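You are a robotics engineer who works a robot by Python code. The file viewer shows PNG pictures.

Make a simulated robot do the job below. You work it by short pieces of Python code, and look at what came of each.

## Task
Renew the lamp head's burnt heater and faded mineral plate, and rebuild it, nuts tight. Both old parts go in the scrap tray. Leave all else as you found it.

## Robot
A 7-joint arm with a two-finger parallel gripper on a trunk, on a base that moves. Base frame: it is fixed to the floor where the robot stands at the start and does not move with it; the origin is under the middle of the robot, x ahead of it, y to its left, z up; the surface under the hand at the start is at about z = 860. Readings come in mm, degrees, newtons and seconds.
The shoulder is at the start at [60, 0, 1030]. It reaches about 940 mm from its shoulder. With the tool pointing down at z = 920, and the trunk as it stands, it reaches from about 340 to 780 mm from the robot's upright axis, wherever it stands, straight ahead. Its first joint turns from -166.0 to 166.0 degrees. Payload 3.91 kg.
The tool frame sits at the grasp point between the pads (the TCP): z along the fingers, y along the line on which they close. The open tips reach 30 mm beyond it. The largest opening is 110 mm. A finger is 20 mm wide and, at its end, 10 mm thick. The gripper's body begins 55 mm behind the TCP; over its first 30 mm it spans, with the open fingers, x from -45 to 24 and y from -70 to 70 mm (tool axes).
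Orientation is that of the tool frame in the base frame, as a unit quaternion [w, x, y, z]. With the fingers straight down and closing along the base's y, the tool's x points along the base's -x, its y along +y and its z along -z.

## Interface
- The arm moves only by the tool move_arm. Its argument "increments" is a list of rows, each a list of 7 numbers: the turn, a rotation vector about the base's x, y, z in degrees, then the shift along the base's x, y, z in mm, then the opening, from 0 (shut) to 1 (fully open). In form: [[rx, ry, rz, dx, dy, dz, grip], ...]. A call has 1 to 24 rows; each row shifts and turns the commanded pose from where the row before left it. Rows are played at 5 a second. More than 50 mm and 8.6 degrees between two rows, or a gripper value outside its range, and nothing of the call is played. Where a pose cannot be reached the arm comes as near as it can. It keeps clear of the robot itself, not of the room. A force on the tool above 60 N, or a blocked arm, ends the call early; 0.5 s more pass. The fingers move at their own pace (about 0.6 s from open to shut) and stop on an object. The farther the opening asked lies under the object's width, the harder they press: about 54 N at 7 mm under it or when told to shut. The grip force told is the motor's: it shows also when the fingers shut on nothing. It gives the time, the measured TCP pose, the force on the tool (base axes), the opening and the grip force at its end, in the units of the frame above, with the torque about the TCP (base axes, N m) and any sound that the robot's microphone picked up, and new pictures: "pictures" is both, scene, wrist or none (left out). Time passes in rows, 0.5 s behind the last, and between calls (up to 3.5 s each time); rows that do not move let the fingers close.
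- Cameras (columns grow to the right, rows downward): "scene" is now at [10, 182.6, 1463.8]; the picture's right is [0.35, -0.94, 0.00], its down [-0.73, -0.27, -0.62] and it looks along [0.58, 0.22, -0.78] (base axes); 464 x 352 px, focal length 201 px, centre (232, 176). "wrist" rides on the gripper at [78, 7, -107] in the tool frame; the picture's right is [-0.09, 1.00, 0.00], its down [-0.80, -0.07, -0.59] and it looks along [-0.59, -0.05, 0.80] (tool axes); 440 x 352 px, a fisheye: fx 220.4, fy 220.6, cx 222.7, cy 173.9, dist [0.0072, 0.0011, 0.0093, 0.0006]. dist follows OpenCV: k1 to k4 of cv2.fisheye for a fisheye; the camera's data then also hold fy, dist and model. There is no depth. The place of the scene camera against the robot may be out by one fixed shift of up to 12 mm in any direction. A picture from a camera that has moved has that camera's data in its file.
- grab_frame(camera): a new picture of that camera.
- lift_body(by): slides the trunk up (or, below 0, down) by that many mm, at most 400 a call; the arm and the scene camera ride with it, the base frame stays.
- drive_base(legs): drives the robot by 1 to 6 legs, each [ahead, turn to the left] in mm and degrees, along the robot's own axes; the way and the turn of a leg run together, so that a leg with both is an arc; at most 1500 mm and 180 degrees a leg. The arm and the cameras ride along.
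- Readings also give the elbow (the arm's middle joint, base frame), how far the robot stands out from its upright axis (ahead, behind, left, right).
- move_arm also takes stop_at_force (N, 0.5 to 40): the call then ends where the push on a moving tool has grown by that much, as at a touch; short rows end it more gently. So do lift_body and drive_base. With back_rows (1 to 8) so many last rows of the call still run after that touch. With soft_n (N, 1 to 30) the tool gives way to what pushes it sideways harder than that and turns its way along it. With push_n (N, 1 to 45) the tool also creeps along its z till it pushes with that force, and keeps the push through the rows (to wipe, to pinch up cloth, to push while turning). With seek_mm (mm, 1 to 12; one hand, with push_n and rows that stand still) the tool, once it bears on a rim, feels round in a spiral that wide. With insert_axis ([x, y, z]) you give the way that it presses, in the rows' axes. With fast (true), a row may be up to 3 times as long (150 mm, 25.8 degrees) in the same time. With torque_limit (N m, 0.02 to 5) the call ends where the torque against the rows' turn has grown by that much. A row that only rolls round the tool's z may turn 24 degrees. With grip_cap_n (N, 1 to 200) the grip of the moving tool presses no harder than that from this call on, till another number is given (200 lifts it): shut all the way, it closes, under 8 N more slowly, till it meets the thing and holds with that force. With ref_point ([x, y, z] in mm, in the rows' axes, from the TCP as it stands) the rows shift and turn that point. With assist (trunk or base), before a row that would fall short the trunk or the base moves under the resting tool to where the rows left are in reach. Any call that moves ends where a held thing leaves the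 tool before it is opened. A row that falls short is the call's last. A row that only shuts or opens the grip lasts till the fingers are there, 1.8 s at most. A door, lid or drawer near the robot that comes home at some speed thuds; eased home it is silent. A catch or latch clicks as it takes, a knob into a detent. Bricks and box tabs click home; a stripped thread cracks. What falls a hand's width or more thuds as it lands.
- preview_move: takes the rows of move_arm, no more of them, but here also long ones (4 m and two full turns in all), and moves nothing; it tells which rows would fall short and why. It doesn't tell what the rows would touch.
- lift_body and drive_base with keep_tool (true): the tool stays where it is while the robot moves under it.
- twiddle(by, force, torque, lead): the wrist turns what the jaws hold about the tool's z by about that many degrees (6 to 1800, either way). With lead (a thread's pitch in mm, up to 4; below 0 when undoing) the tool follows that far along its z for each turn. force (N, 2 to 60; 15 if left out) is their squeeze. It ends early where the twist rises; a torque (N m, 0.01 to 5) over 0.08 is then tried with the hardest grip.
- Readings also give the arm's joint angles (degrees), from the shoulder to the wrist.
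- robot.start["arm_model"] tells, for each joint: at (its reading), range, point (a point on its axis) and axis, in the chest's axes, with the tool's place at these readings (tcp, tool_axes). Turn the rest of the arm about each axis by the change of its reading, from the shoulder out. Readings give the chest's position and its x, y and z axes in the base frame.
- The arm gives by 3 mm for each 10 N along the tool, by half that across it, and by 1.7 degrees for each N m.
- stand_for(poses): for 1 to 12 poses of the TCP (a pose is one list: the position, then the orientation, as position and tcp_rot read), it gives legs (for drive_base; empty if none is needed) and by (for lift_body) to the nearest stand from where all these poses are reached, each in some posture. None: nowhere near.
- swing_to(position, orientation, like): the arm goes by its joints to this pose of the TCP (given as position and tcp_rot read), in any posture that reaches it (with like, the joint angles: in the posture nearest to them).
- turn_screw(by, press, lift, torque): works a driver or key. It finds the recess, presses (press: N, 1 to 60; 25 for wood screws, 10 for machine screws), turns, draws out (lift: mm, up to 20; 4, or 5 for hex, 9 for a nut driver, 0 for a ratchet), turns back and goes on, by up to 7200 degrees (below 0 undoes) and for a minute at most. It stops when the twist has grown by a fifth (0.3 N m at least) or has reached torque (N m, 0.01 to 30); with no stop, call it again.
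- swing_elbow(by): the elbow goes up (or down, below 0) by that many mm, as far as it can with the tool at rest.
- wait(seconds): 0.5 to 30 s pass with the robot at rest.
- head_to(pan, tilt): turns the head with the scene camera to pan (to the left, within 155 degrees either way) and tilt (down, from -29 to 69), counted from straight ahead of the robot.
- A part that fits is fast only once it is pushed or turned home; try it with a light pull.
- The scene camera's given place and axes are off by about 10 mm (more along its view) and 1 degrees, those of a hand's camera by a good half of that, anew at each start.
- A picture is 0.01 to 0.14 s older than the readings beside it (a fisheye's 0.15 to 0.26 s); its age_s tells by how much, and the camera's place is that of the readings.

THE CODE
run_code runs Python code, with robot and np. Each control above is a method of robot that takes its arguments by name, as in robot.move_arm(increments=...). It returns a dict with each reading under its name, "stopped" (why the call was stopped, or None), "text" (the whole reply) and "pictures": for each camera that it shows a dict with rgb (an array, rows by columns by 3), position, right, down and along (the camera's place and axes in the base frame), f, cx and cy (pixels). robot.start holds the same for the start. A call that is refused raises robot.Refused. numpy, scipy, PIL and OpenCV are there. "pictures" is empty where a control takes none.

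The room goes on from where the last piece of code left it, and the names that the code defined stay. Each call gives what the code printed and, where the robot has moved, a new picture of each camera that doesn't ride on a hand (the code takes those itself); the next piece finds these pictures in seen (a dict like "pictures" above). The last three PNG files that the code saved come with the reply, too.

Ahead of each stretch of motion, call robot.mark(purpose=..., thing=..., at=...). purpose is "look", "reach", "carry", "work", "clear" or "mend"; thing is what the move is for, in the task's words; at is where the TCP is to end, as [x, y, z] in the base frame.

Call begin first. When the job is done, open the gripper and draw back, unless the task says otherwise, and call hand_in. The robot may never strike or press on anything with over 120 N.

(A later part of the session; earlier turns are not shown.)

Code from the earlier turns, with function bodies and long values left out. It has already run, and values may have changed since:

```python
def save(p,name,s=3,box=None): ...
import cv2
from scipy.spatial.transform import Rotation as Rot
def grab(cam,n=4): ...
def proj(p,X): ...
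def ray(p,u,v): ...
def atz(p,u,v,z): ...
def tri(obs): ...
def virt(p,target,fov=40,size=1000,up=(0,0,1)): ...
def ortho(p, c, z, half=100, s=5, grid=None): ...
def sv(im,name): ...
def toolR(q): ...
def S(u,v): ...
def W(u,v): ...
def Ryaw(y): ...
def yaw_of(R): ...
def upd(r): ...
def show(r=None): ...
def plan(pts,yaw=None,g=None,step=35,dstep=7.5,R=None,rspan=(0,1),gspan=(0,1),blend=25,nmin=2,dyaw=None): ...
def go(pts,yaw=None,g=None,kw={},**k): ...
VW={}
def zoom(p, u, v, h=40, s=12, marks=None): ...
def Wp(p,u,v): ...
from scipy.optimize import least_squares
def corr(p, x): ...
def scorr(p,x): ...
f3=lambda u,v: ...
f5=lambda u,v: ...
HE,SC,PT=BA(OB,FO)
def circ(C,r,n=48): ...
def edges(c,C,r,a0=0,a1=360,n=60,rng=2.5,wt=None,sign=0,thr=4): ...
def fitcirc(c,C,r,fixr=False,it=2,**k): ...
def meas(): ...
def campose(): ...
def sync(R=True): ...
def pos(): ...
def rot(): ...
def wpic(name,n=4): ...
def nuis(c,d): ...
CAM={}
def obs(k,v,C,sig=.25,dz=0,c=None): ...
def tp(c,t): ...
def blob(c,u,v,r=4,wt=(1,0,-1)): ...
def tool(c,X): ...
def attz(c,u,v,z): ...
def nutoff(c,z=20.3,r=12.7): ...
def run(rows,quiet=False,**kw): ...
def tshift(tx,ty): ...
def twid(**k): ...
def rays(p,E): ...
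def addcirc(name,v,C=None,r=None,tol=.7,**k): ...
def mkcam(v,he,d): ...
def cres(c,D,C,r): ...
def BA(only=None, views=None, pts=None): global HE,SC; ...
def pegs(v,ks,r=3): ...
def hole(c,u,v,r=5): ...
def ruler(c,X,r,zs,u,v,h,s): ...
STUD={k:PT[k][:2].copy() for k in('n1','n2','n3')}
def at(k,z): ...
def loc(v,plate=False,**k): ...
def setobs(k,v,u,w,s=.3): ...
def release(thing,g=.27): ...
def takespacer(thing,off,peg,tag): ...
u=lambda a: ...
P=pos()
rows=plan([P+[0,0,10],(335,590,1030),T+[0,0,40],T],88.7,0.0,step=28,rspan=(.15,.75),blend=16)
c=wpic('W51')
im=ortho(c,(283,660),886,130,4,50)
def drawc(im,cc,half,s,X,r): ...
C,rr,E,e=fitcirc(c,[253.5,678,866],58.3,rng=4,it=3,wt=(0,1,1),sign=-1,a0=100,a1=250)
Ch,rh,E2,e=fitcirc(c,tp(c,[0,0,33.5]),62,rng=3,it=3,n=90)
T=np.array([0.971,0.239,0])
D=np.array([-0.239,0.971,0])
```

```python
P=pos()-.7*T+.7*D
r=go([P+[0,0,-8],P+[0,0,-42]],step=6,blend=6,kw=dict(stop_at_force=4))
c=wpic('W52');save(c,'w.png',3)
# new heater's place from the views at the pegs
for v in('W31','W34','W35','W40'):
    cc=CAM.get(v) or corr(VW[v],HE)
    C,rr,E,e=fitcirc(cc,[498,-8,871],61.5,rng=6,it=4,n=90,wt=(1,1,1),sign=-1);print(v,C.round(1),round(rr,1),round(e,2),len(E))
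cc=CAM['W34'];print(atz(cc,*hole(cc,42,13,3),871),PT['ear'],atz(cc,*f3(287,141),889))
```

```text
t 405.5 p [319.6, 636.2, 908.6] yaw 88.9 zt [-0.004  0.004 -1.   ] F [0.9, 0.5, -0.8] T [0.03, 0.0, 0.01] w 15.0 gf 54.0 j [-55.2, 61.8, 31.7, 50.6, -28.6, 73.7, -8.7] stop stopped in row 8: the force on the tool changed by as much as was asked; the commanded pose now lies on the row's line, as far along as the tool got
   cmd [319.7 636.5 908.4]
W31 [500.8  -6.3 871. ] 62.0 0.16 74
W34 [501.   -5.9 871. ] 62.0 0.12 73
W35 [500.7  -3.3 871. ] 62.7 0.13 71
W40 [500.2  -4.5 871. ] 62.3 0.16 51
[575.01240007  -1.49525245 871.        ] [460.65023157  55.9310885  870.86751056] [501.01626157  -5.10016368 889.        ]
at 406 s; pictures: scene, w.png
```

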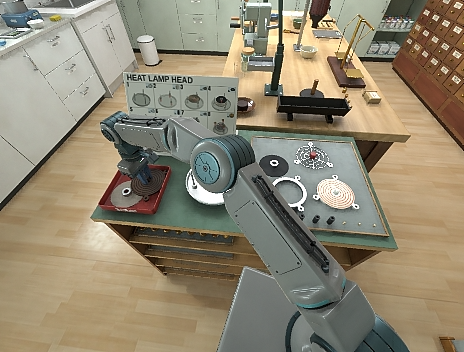

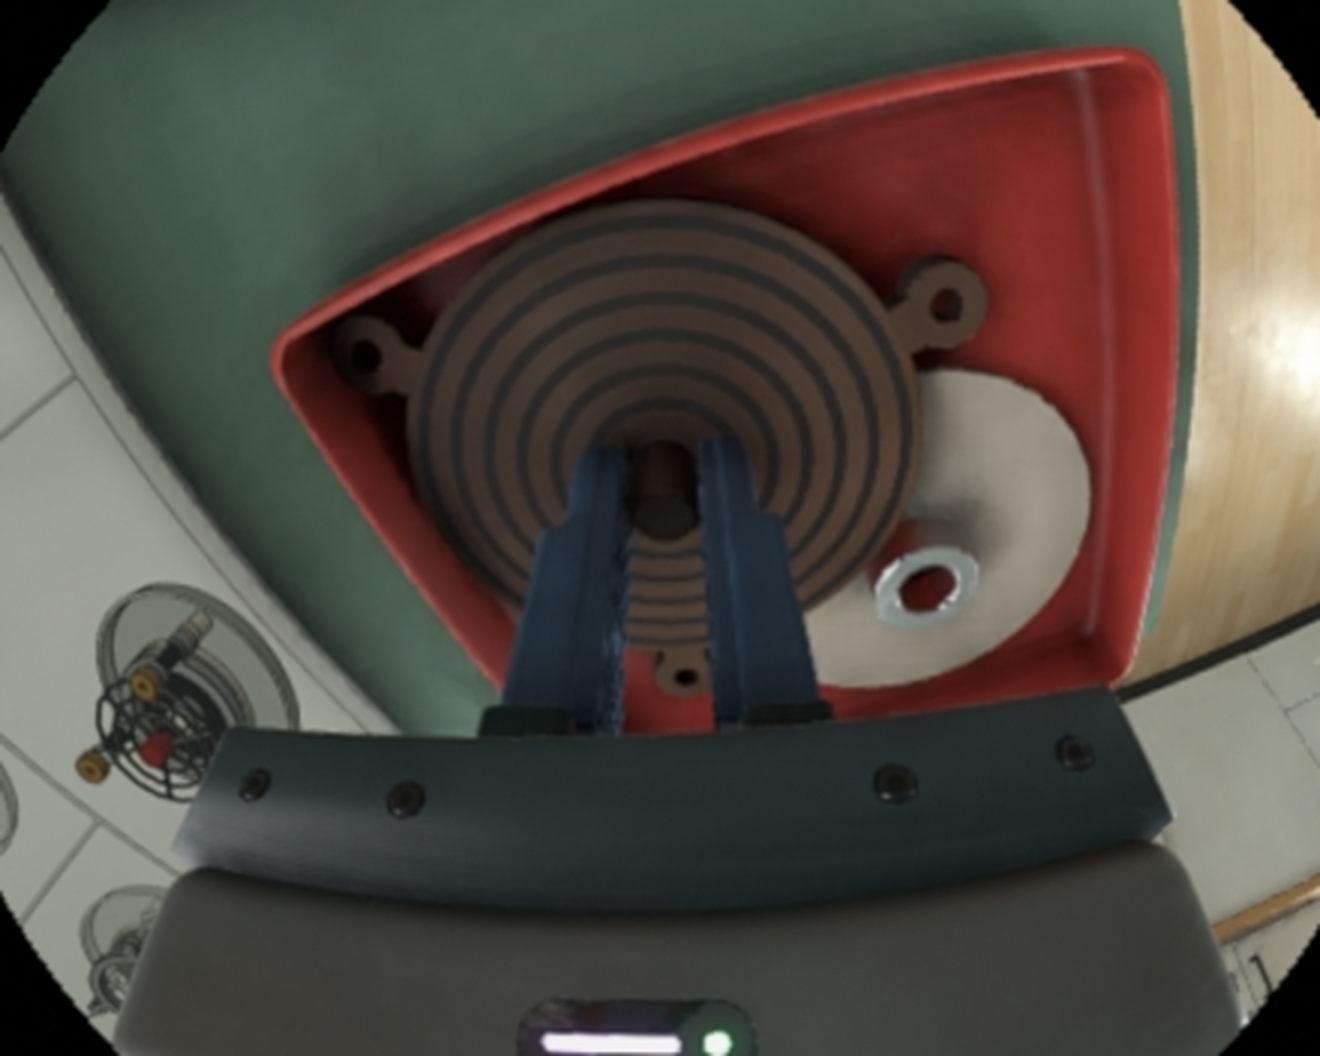

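```python
robot.mark(purpose='clear',thing='burnt heater',at=[320,636,950])
run([[0,0,0,0,0,-.5,0.0],[0,0,0,0,0,0,.29],[0,0,0,0,0,0,.29]],quiet=True)
NH=np.array([500.2,-6.0])
robot.mark(purpose='reach',thing='new heater',at=[501,-6,905])
P=pos()
r=go([P+[0,0,60],(345,520,1035),(420,260,1035),(*NH,975),(*NH,916)],123.2,0.29,step=42,rspan=(.1,.8))
r=go([(*NH,905.5)],step=4,kw=dict(stop_at_force=5))
c=wpic('W53');save(c,'w.png',3)
def fittool(c,z,r,c0=(0,0),**k):
    # circle lying level in the tool frame
    q=dict(c);Rm=np.diag([1,-1,-1.]);M=Rm@c['Rt'].T
    q['position']=M@(c['position']-c['P'])
    for kk in('right','down','along'): q[kk]=M@c[kk]
    C,rr,E,e=fitcirc(q,[c0[0],-c0[1],-z],r,**k);return Rm@C,rr,E,e
for z in(33,34,35): C,rr,E,e=fittool(c,z,62,rng=5,it=4,n=90,wt=(1,1,1),sign=-1);print(C.round(2),round(rr,2),round(e,2))
S2=grab('scene',8);save(S2,'s.png',8,(90,135,260,225))
```

```text
t 411.6 p [500.1, -5.8, 915.1] yaw 123.0 zt [-0.001  0.003 -1.   ] F [0.6, 0.2, 0.1] T [0.03, -0.03, 0.02] w 32.2 gf 0.1 j [27.0, 26.4, 31.8, 116.3, -20.0, 42.7, -106.0] stop None
   cmd [500.2  -6.  916. ]
t 412.8 p [499.8, -5.7, 905.9] yaw 123.0 zt [-0.001  0.003 -1.   ] F [0.6, 0.3, -0.3] T [0.04, 0.02, 0.03] w 32.2 gf 0.0 j [26.5, 27.3, 31.1, 116.8, -20.8, 41.3, -105.3] stop None
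   cmd [500.2  -6.  905.5]
[-1.38 -1.39 33.  ] 61.52 0.09
[-2.02 -1.46 34.  ] 62.0 0.09
[ 0.25 -0.84 35.  ] 59.73 1.07
at 413 s; pictures: scene, w.png, s.png
```

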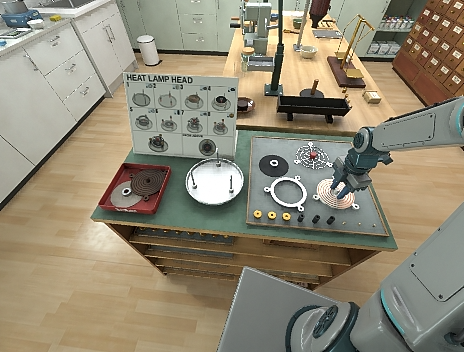

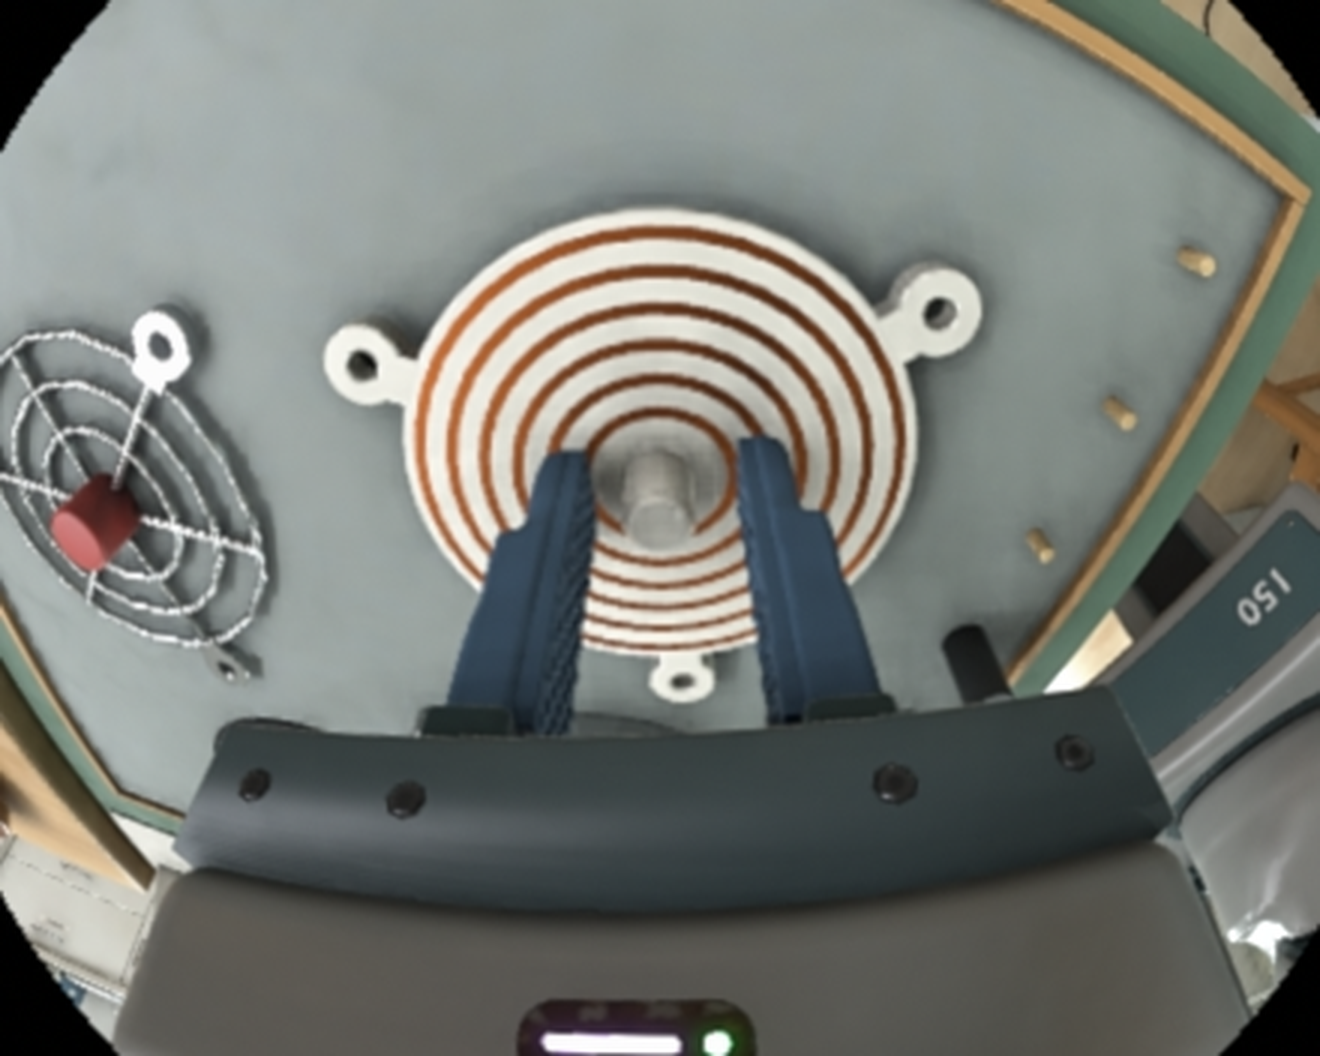

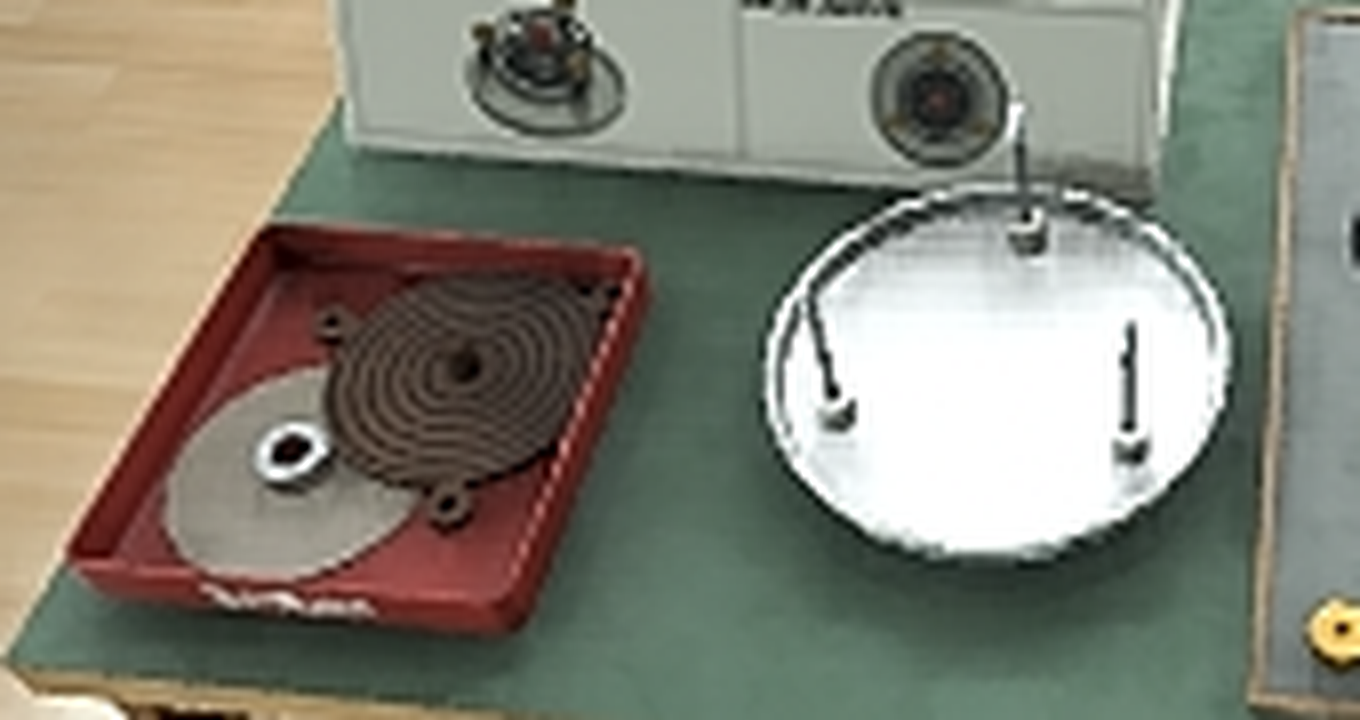

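```python
robot.mark(purpose='carry',thing='new heater',at=[398,406,942])
r=run([[0,0,0,*tshift(-2.0,-1.4),0.22],[0,0,0,0,0,0,0.0],[0,0,0,0,0,0,0.0]],grip_cap_n=200)
P=pos();T=np.array([398.7,406.5,1024])
r=go([P+[0,0,75],(450,190,1040),T+[0,0,18],T],132.4,0.0,step=30,rspan=(.15,.8))
c=wpic('W54',6);c=loc('W54');save(c,'w.png',3)
def tool_cam(c):
    q=dict(c);M=np.diag([1,-1,-1.])@c['Rt'].T;q['position']=M@(c['position']-c['P'])
    for kk in('right','down','along'): q[kk]=M@c[kk]
    return q
def ears(c,z,sign,cen=(0,0),angs=(180,60,-60),R=74,rh=3.9,ro=10):
    out=[];EE=[]
    for a in angs:
        c0=np.array(cen)+R*u(a)
        C,rr,E,e=fittool(c,z,rh,c0,rng=3,it=4,n=24,wt=(1,1,1),sign=sign);out.append(C);EE.append(E);print(a,C.round(2),round(rr,2),round(e,2),len(E))
    return np.array(out),EE
H,EE=ears(c,34,1);H0,EE0=ears(CAM['W50'],34,1)
ims=[zoom(cc,*np.round(E.mean(0)).astype(int),16,12,E) for cc,L in((c,EE),(CAM['W50'],EE0)) for E in L]
sv(np.vstack([np.hstack(ims[:3]),np.hstack(ims[3:])]),'a.png')
for k in('n2','n3','n1'): print(k,tool(c,at(k,972)).round(2),tool(CAM['W49'],at(k,907)).round(2))
C,rr,E,e=fittool(c,34,62,rng=3,it=4,n=90);print(C,rr,e)
```

```text
t 413.6 p [499.7, -4.8, 906.0] yaw 123.0 zt [ 0.001  0.002 -1.   ] F [-0.7, -1.2, 0.4] T [0.04, 0.06, 0.02] w 15.0 gf 54.2 j [26.2, 27.3, 31.1, 116.8, -20.9, 41.4, -105.0] stop None
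   cmd [500.3  -3.6 905.5]
   {'mean force': [-0.37, -0.46, 0.33]}
t 418.6 p [399.0, 405.9, 1024.8] yaw 132.2 zt [ 0.002 -0.001 -1.   ] F [0.2, 0.1, -3.3] T [0.01, 0.0, 0.01] w 15.0 gf 54.2 j [-19.2, 32.0, 44.4, 91.2, -23.9, 66.5, -63.4] stop None
   cmd [ 398.7  406.5 1024. ]
rim 71 0.15
W54 [ 397.9  406.8 1023.3] [0.5 0.5 0.4] read [ 398.3  407.2 1023.7] cmd [ 398.7  406.5 1024. ] [ 0.0024  0.001  -1.    ] yaw 132.24
{}
180 [-76.01  -0.03  34.  ] 3.48 0.12 24
60 [36.01 64.54 34.  ] 3.88 0.08 24
-60 [ 35.43 -65.3   34.  ] 3.75 0.1 24
180 [-73.54  -0.03  34.  ] 3.7 0.11 24
60 [37.43 65.07 34.  ] 3.16 0.16 21
-60 [ 36.84 -64.34  34.  ] 3.85 0.14 17
n2 [-73.03   0.38  51.24] [-73.92  -0.19  34.06]
n3 [37.71 63.98 51.18] [36.74 63.55 33.88]
n1 [ 37.49 -64.35  51.49] [ 36.67 -64.78  33.97]
[-1.53463614 -1.82169614 34.        ] 61.1912849682892 0.3437723236957453
at 419 s; pictures: scene, w.png, a.png
```

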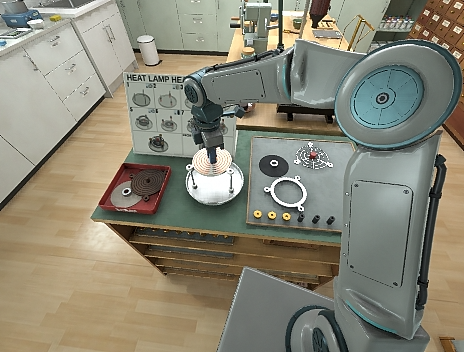

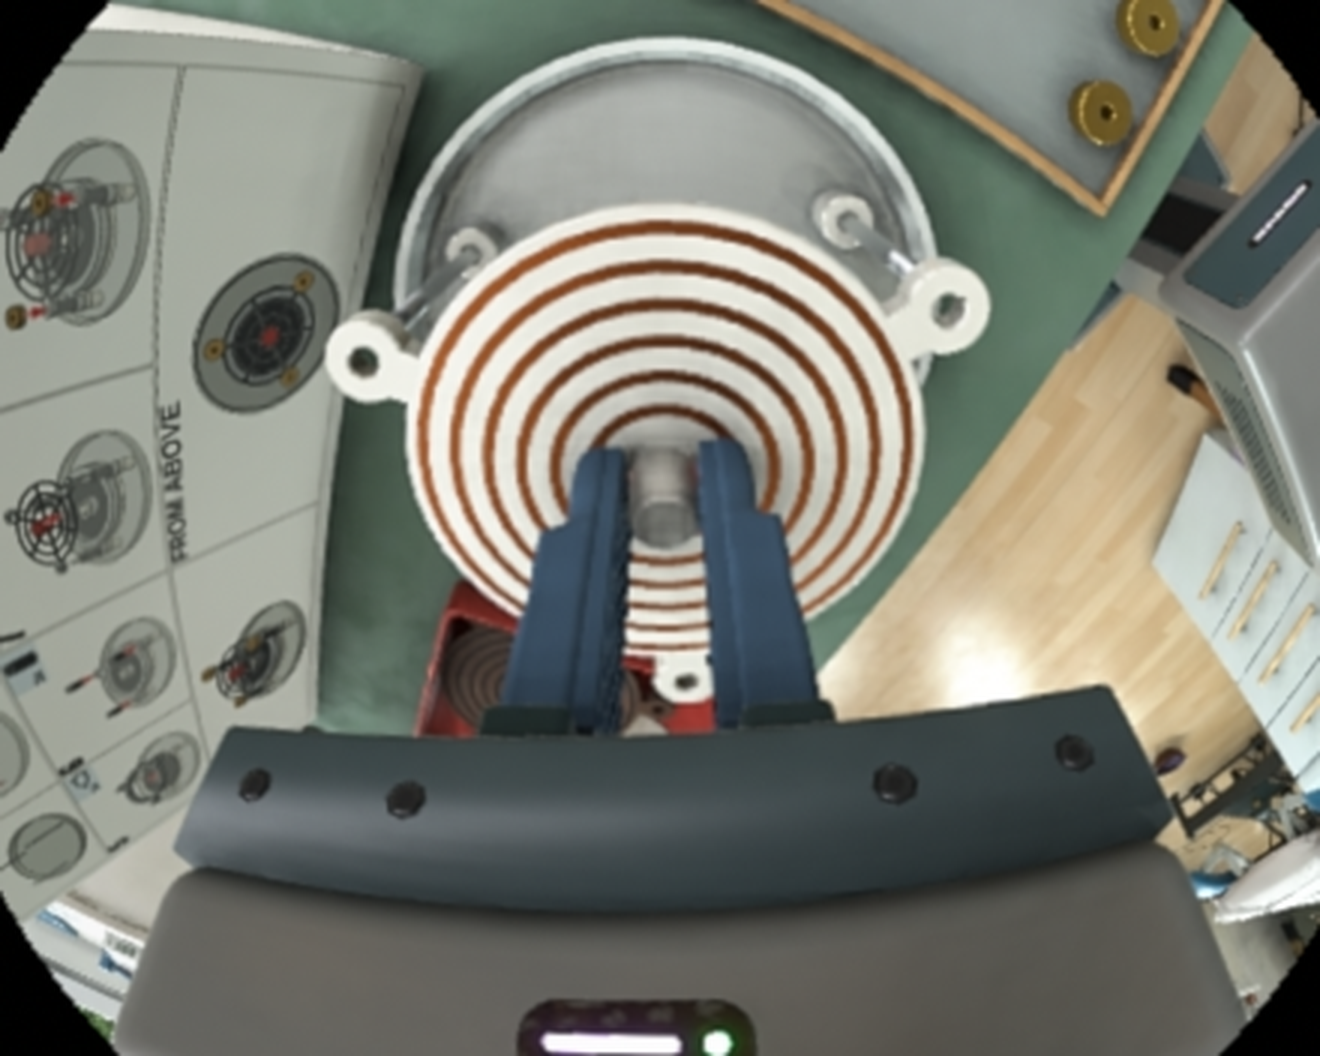

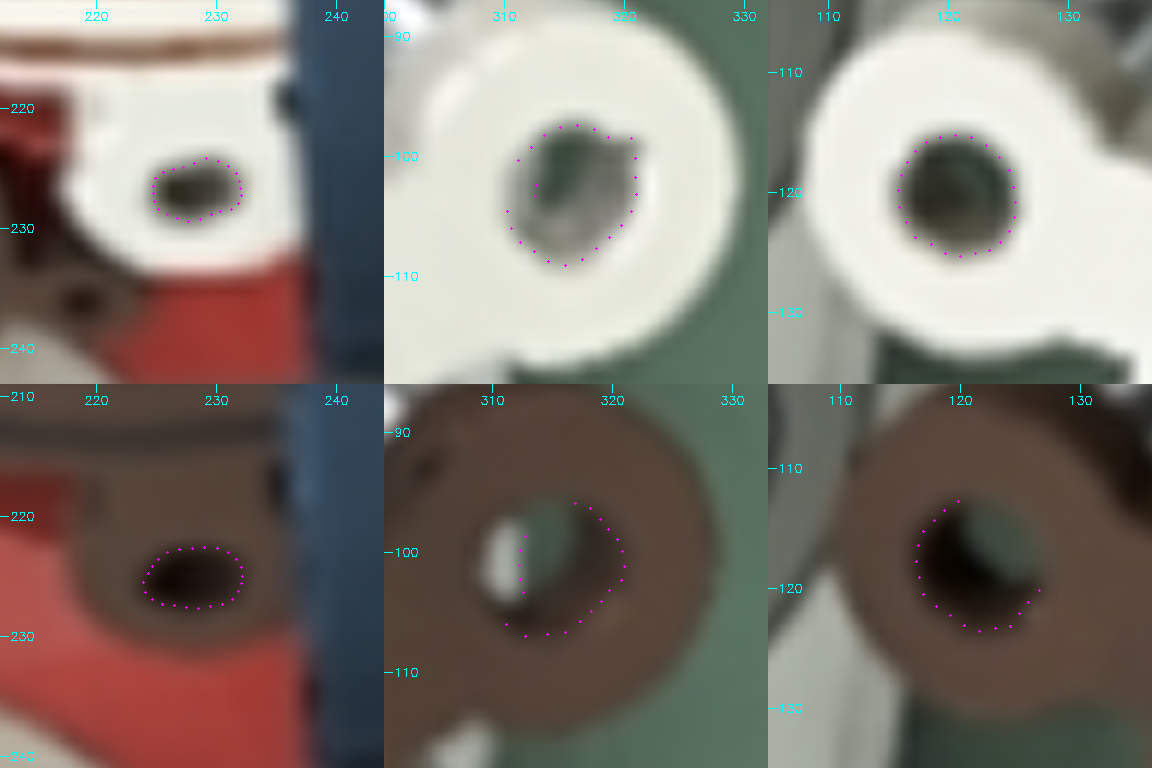

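```python
ST3=np.array([STUD[k] for k in('n2','n3','n1')]);print(ST3.mean(0),np.linalg.norm(ST3-ST3.mean(0),axis=1),np.degrees(np.arctan2(*(ST3-ST3.mean(0)).T[::-1])))
RS=np.linalg.norm(ST3-ST3.mean(0),axis=1).mean();SCEN=ST3.mean(0)
SA=np.mean((np.degrees(np.arctan2(*(ST3-SCEN).T[::-1]))-[120,240,0]+180)%360-180);print(RS,SA)
def pnp(c,px,angs,x0,sig=.25,tilt=.5):
    L=np.array([[*(RS*u(a)),0] for a in angs])
    def pts(x): return x[:3]+L@Rot.from_rotvec(x[3:6],degrees=True).as_matrix().T
    def res(x): return np.r_[((proj(c,c['P']+pts(x)@c['Rt'].T)-px)/np.reshape(sig,(-1,1))).ravel(),x[3:5]/tilt]
    s=least_squares(res,np.r_[x0,0,0,0]);print('part in tool',s.x.round(2),'res',s.fun.round(1));return pts(s.x)
def align(c,Ht,depth=0):
    Wp=c['P']+(Ht+[0,0,depth])@c['Rt'].T
    cen=Wp[:,:2].mean(0);ang=np.degrees(np.arctan2(*(Wp[:,:2]-cen).T[::-1]));da=np.mean((SA-ang+60)%120-60)
    Rm=Rot.from_euler('z',da,degrees=True).as_matrix()[:2,:2]
    d=SCEN-(c['P'][:2]+Rm@(cen-c['P'][:2]));print('shift',d.round(2),'turn %.2f'%da,'hole z',Wp[:,2].round(1));return d,da
px=np.array([proj(c,tp(c,h)) for h in H]);Ht=pnp(c,px,(180,60,-60),(0,0,34));d,da=align(c,Ht,7)
c0=CAM['W50'];px0=np.array([proj(c0,tp(c0,h)) for h in H0]);px0[1]=[315.2,101.3];Ht0=pnp(c0,px0,(180,60,-60),(0,0,34));align(CAM['W49'],Ht0,0)
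```

```text
[398.48111339 406.33589622] [73.75499101 73.90238201 74.1153164 ] [ 132.53492472 -107.72199872   12.50501214]
73.92422980637683 12.439312714589468
part in tool [-0.62 -0.13 32.38  0.06  0.26 -0.2 ] res [ 0.4  0.1 -0.2  0.2 -0.1 -0.3  0.1  0.5]
shift [ 0.83 -1.07] turn -0.00 hole z [983.5 983.9 984.4]
part in tool [ 0.25 -0.   33.75  0.09  0.24 -0.1 ] res [ 0.7  0.1 -0.4  0.4 -0.3 -0.4  0.2  0.5]
shift [0.07 0.62] turn 0.03 hole z [907.  907.2 907.5]
at 419 s; pictures: none, as the robot has not moved
```

```python
r=go([pos()+[d[0],d[1],-8.5]],step=4,kw=dict(stop_at_force=4))
c=wpic('W55',6);c=loc('W55');d,da=align(c,Ht,7)
sv(np.hstack([zoom(c,310,98,24,12,proj(c,circ(at('n3',971),3,16))),zoom(c,126,115,24,12,proj(c,circ(at('n1',971),3,16)))]),'a.png')
```

```text
t 419.6 p [399.1, 405.1, 1015.9] yaw 132.2 zt [ 0.002 -0.001 -1.   ] F [-0.4, -0.1, -2.4] T [0.05, 0.03, -0.02] w 15.0 gf 53.6 j [-19.2, 32.4, 44.1, 92.1, -24.3, 65.3, -63.2] stop None
   cmd [ 399.5  405.4 1015.5]
rim 69 0.14
W55 [ 398.5  405.3 1015.8] [0.5 0.5 0.4] read [ 399.3  405.7 1015.5] cmd [ 399.5  405.4 1015.5] [ 0.0008  0.0003 -1.    ] yaw 132.21
{}
shift [0.26 0.51] turn 0.03 hole z [976.1 976.5 976.8]
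at 420 s; pictures: scene, a.png
```

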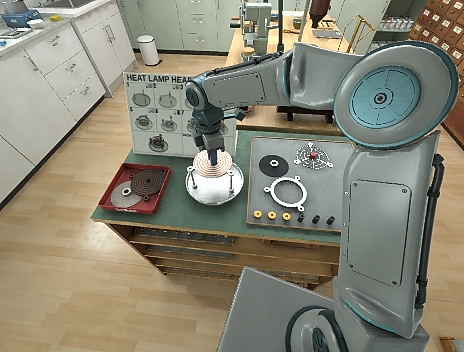

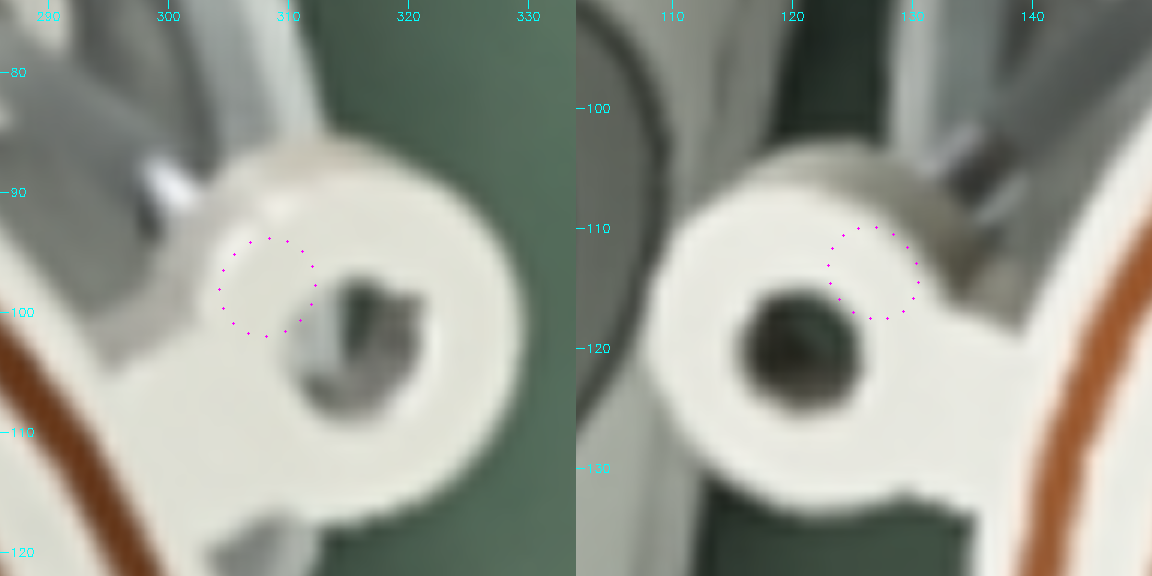

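```python
P=pos()+[.2,.4,0]
r=run([[0,0,0,.2,.4,-2,0]]+[[0,0,0,0,0,-3,0]]*4+[[0,0,0,0,0,-5,0]]*14,stop_at_force=6)
c=wpic('W56');c=loc('W56');save(c,'w.png',3);align(c,Ht,0)
```

```text
t 421.9 p [397.8, 406.8, 992.4] yaw 132.2 zt [ 0.002 -0.001 -1.   ] F [-0.5, -0.5, -2.0] T [0.0, 0.03, -0.05] w 15.0 gf 54.3 j [-19.9, 34.0, 43.1, 93.6, -25.5, 62.6, -62.2] stop stopped in row 9: the force on the tool changed by as much as was asked; the commanded pose now lies on the row's line, as far along as the tool got
   cmd [399.7 405.8 992.2]
rim 86 0.14
W56 [399.1 406.4 992. ] [0.4 0.4 0.3] read [399.  406.8 992.2] cmd [399.7 405.8 992.2] [-0.0005 -0.0015 -1.    ] yaw 132.25
{}
shift [-0.31 -0.61] turn -0.00 hole z [959.3 959.9 959.8]
at 422 s; pictures: scene, w.png
```

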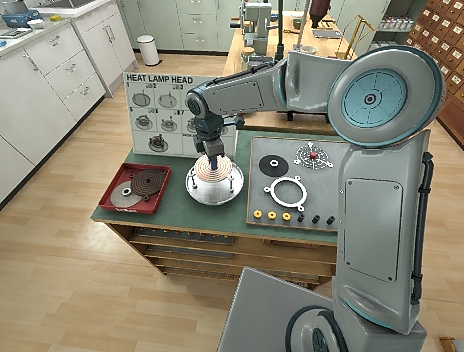

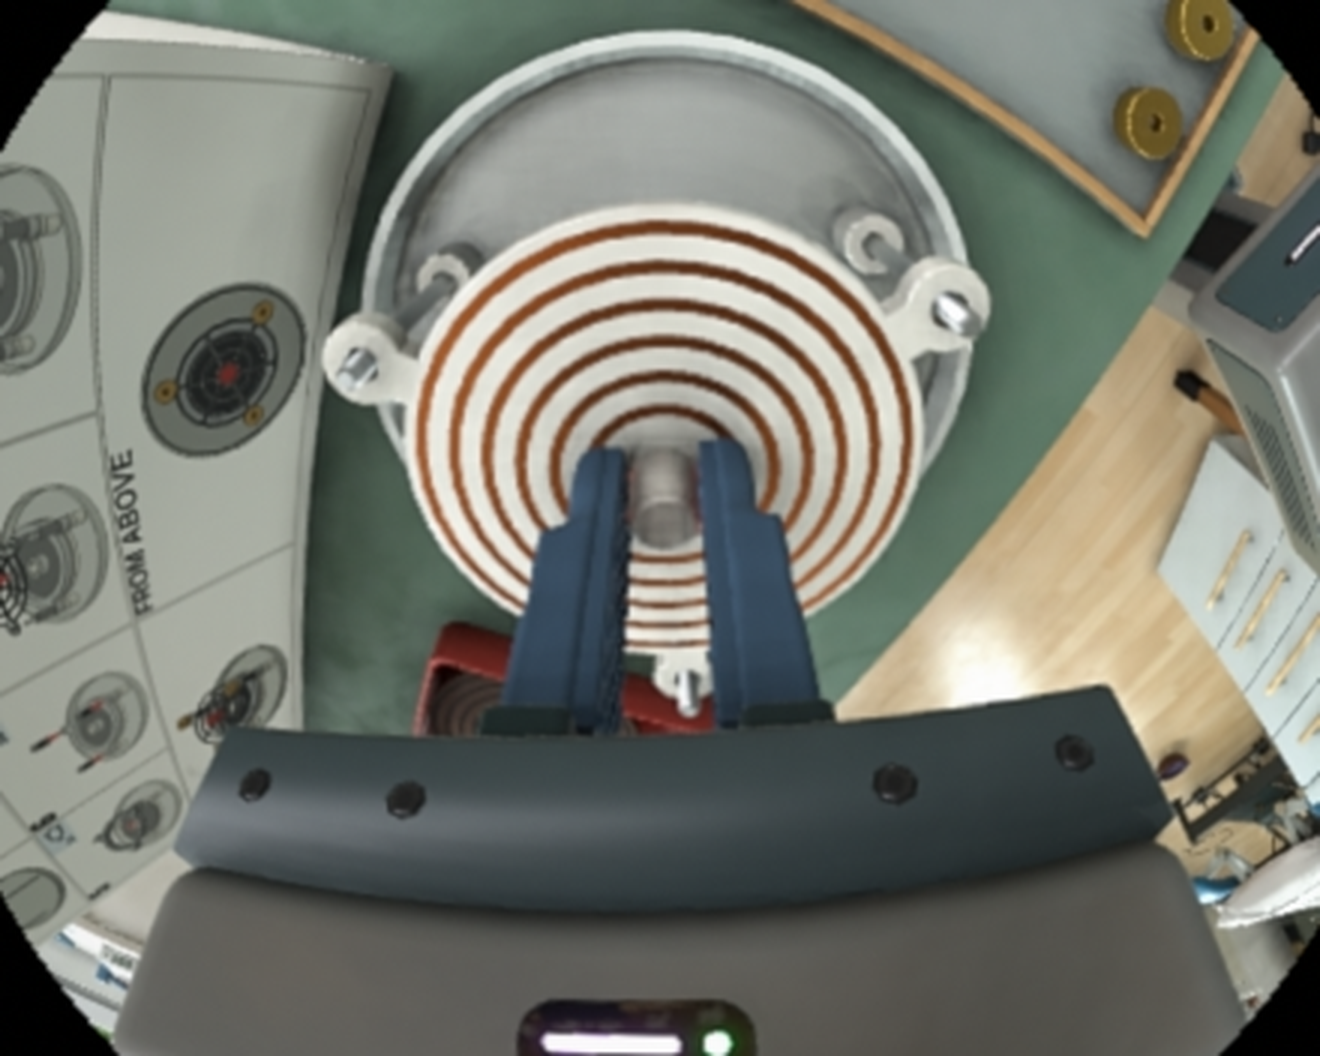

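```python
r=run([[0,0,0,-.35,-.65,0,0],[0,0,0,0,0,-2,0]]+[[0,0,0,0,0,-4,0]]*14,stop_at_force=8)
c=wpic('W57');c=loc('W57');save(c,'w.png',3);align(c,Ht,0)
```

```text
t 425.8 p [398.8, 405.3, 941.0] yaw 132.2 zt [ 0.001  0.006 -1.   ] F [0.4, 0.1, -1.4] T [0.07, 0.08, -0.04] w 15.0 gf 54.2 j [-21.3, 37.5, 40.6, 97.0, -28.4, 56.0, -60.0] stop stopped in row 16: the force on the tool changed by as much as was asked; the commanded pose now lies on the row's line, as far along as the tool got
   cmd [399.4 405.2 940.9]
rim 117 0.15
W57 [399.4 405.5 939.7] [0.3 0.3 0.2] read [399.8 405.8 941. ] cmd [399.4 405.2 940.9] [-0.001   0.0038 -1.    ] yaw 132.23
{}
shift [-0.57  0.13] turn 0.01 hole z [907.2 907.1 907.5]
at 426 s; pictures: scene, w.png
```

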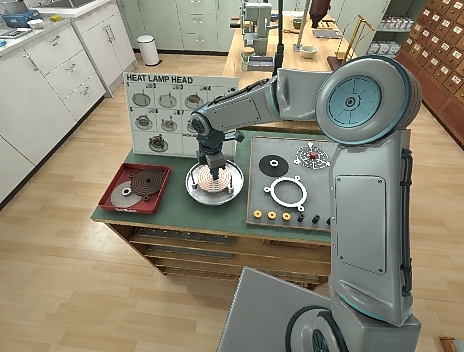

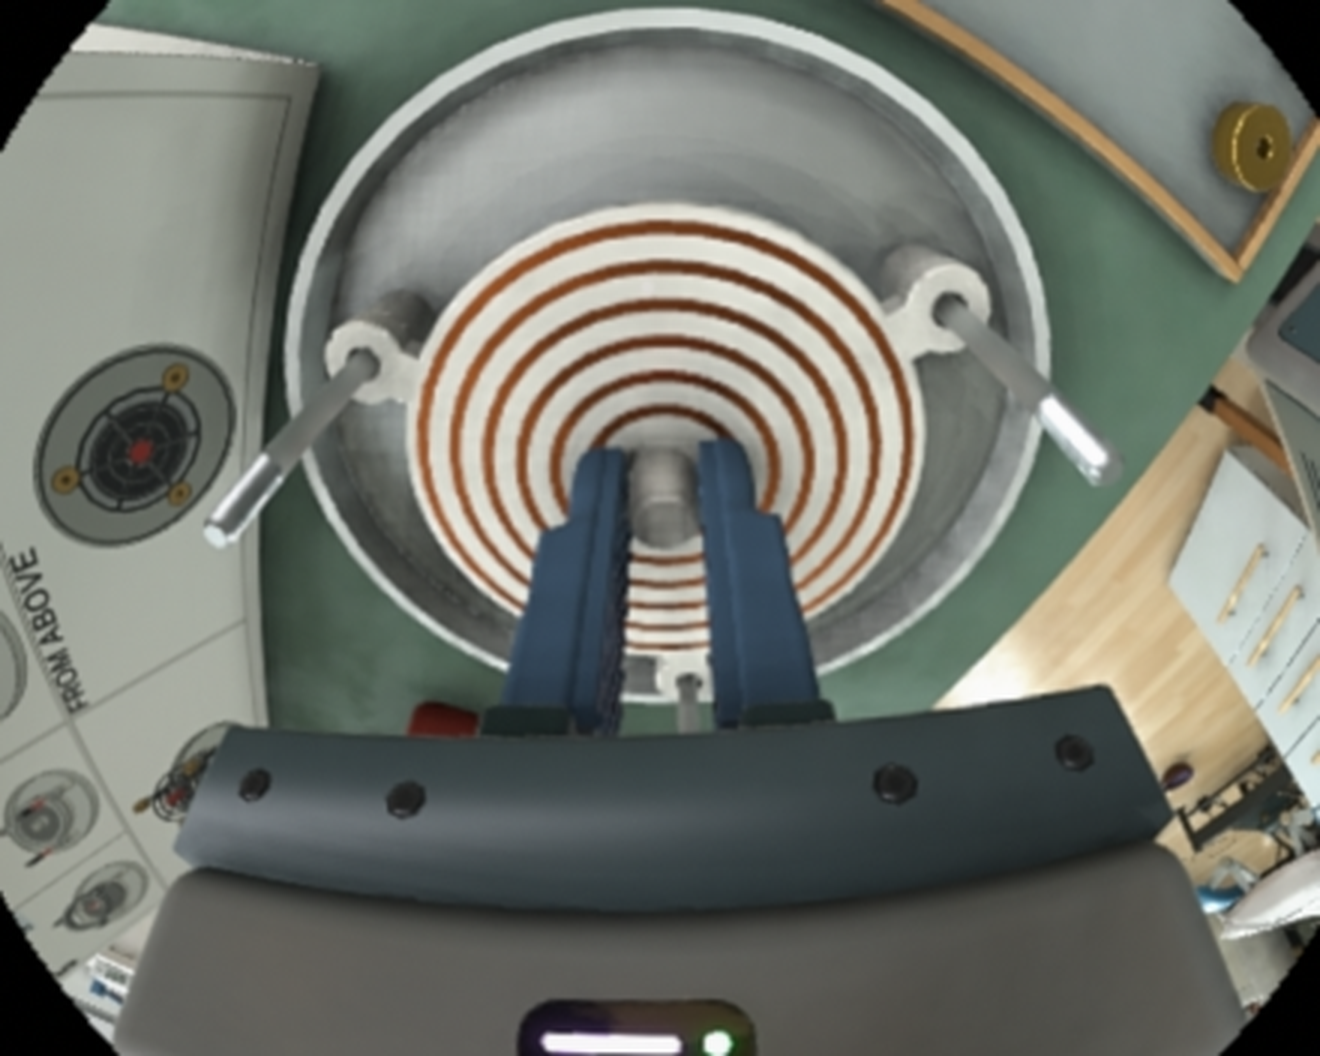

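```python
release('new heater',.29);c=wpic('W58');c=loc('W58')
Cp,rr,E,e=fitcirc(c,[*SCEN,907.3],62,rng=3,it=3,n=90,a0=230,a1=400);print('heater centre',Cp,rr,e)
NP=PT['plate'][:2].copy()
robot.mark(purpose='reach',thing='new mineral plate',at=[*NP.round().tolist(),899])
P=pos()
r=go([P+[0,0,85],(500,270,1015),(*NP,965),(*NP,909)],132.4,0.42,step=32,gspan=(.2,.7),blend=18)
r=go([(*NP,899)],step=4,kw=dict(stop_at_force=5))
c=wpic('W59');save(c,'w.png',3)
Ch,rh,Eh,e=fittool(c,18.7,14.5,rng=4,it=4,n=40,wt=(1,1,1),sign=-1);print(Ch,rh,e)
for z in(32,33,34): C,rr,E,e=fittool(c,z,58,rng=5,it=4,n=90,wt=(1,1,1),sign=1);print(C.round(2),round(rr,2),round(e,2))
C,rr,E2,e=fittool(CAM['W43'],33,58,rng=3,it=4,n=90,wt=(1,1,1),sign=-1);print('old',C.round(2),round(rr,2),round(e,2))
sv(zoom(c,220,165,45,10,Eh),'a.png')
```

```text
rim 120 0.13
W58 [398.9 404.6 939.5] [0.4 0.3 0.2] read [399.4 404.4 939.5] cmd [399.4 405.2 940.9] [-0.0012  0.0044 -1.    ] yaw 132.27
{}
heater centre [399.10663965 405.73199287 907.3       ] 61.56717765565785 0.0874496395030313
t 430.2 p [559.5, 222.8, 908.2] yaw 132.4 zt [ 0.002  0.004 -1.   ] F [0.1, 0.3, 0.9] T [0.0, 0.03, 0.0] w 45.7 gf 0.0 j [1.0, 41.6, 36.3, 94.3, -29.0, 53.6, -86.4] stop None
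   cmd [559.5 223.8 909. ]
t 431.3 p [558.5, 223.3, 899.3] yaw 132.4 zt [ 0.002  0.004 -1.   ] F [1.2, -1.0, 3.4] T [-0.04, 0.05, 0.01] w 45.7 gf 0.0 j [0.7, 42.3, 35.9, 94.6, -29.5, 52.7, -86.0] stop None
   cmd [559.5 223.8 899. ]
[-4.32760996  0.06601624 18.7       ] 15.222541474148901 0.15216216033946228
[-3.39  0.38 32.  ] 57.97 0.12
[-4.04  0.32 33.  ] 58.42 0.12
[-4.68  0.27 34.  ] 58.87 0.13
old [ 0.45 -0.67 33.  ] 57.45 0.12
at 431 s; pictures: scene, w.png, a.png
```

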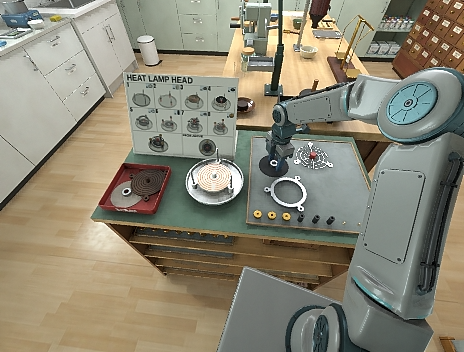

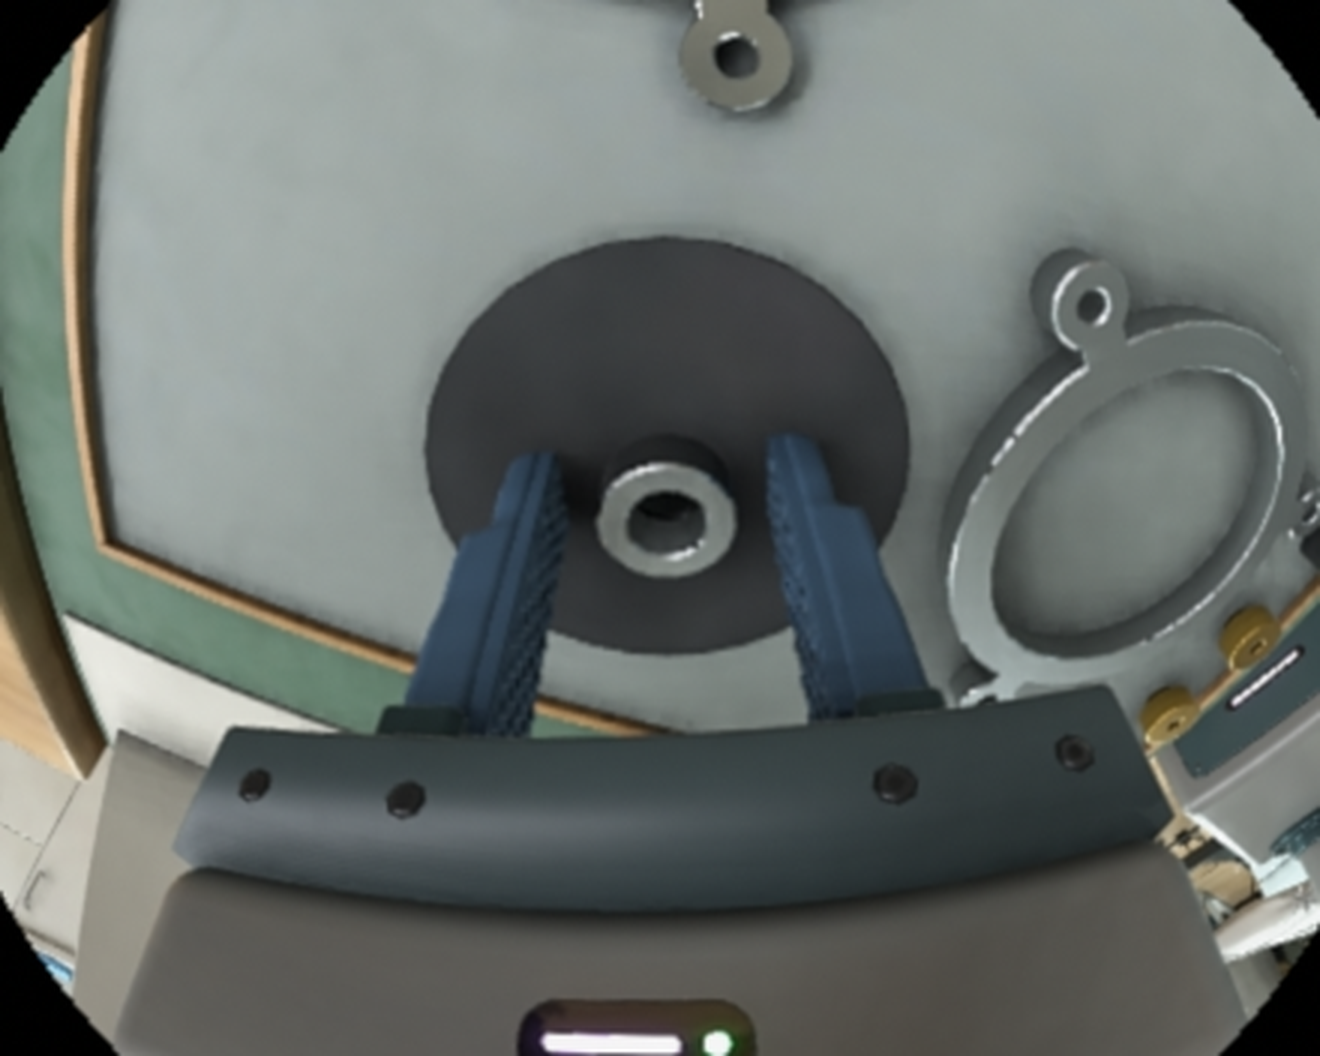

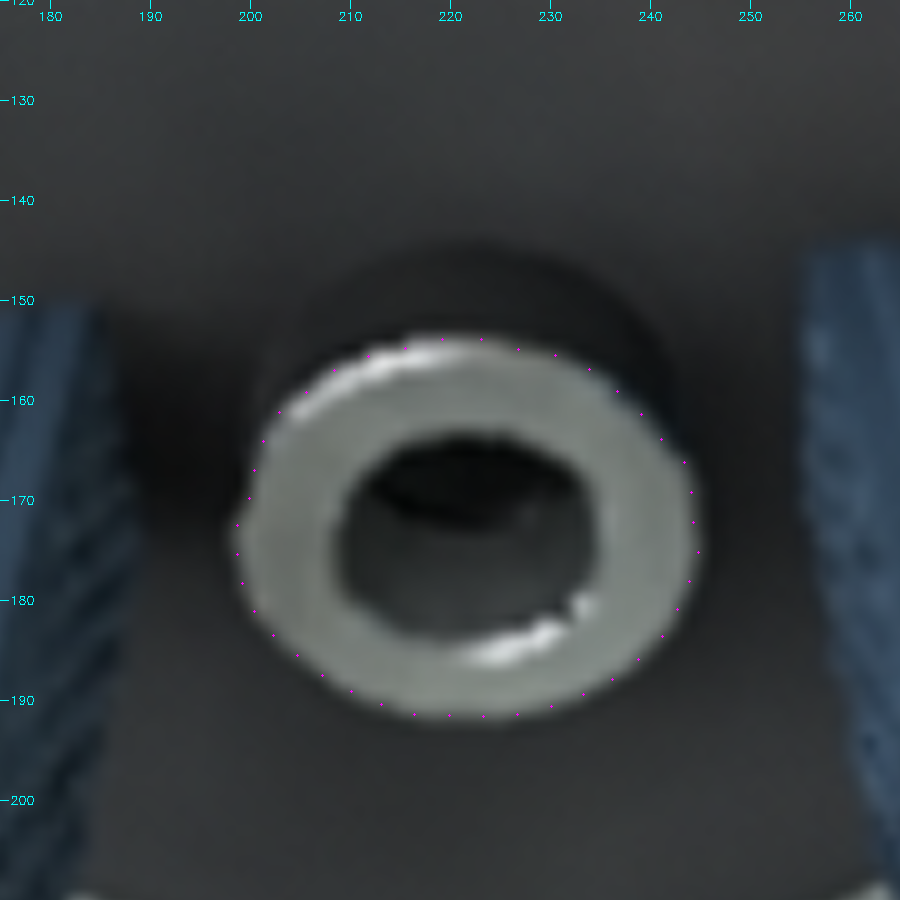

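```python
robot.mark(purpose='carry',thing='new mineral plate',at=[399,406,943])
r=run([[0,0,0,0,0,2.2,0.38],[0,0,0,*tshift(-2.4,.4),0.33],[0,0,0,0,0,0,0.0],[0,0,0,0,0,0,0.0]],grip_cap_n=40)
P=pos();T=np.array([399.3,405.4,1005])
r=go([P+[0,0,120],(470,325,1032),T+[0,0,27],T],132.4,0.0,step=30,blend=16)
c=wpic('W60',6);c=loc('W60');save(c,'w.png',3)
Ch,rh,Eh,e=fittool(c,18,14.7,rng=4,it=4,n=40,wt=(1,1,1),sign=-1);print(Ch,rh,e)
for z in(32,33): C,rr,E,e=fittool(c,z,57.6,rng=4,it=4,n=90,wt=(1,1,1),sign=1);print(C.round(2),round(rr,2),round(e,2))
```

```text
t 432.7 p [557.6, 224.9, 899.2] yaw 132.5 zt [ 0. -0. -1.] F [-0.7, -0.5, -0.2] T [0.03, -0.01, -0.02] w 29.3 gf 31.6 j [0.5, 42.1, 35.9, 94.7, -29.5, 52.9, -85.8] stop None
   cmd [557.6 225.3 901.2]
   {'mean force': [-0.36, 0.08, 0.56]}
t 436.4 p [397.9, 404.3, 1004.3] yaw 132.4 zt [ 0. -0. -1.] F [0.3, -0.4, -2.1] T [-0.01, -0.02, 0.0] w 29.3 gf 31.8 j [-19.5, 32.9, 43.5, 93.2, -24.6, 63.9, -62.9] stop None
   cmd [ 399.3  405.4 1005. ]
rim 88 0.13
W60 [ 397.6  405.1 1003.6] [0.5 0.4 0.3] read [ 397.9  405.2 1004.1] cmd [ 399.3  405.4 1005. ] [-0.0006 -0.0006 -1.    ] yaw 132.33
{}
[-1.36423392  0.03886997 18.        ] 15.057652654306636 0.16446293966027792
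[-1.25  0.1  32.  ] 57.78 0.13
[-1.89  0.04 33.  ] 58.23 0.13
at 436 s; pictures: scene, w.png
```

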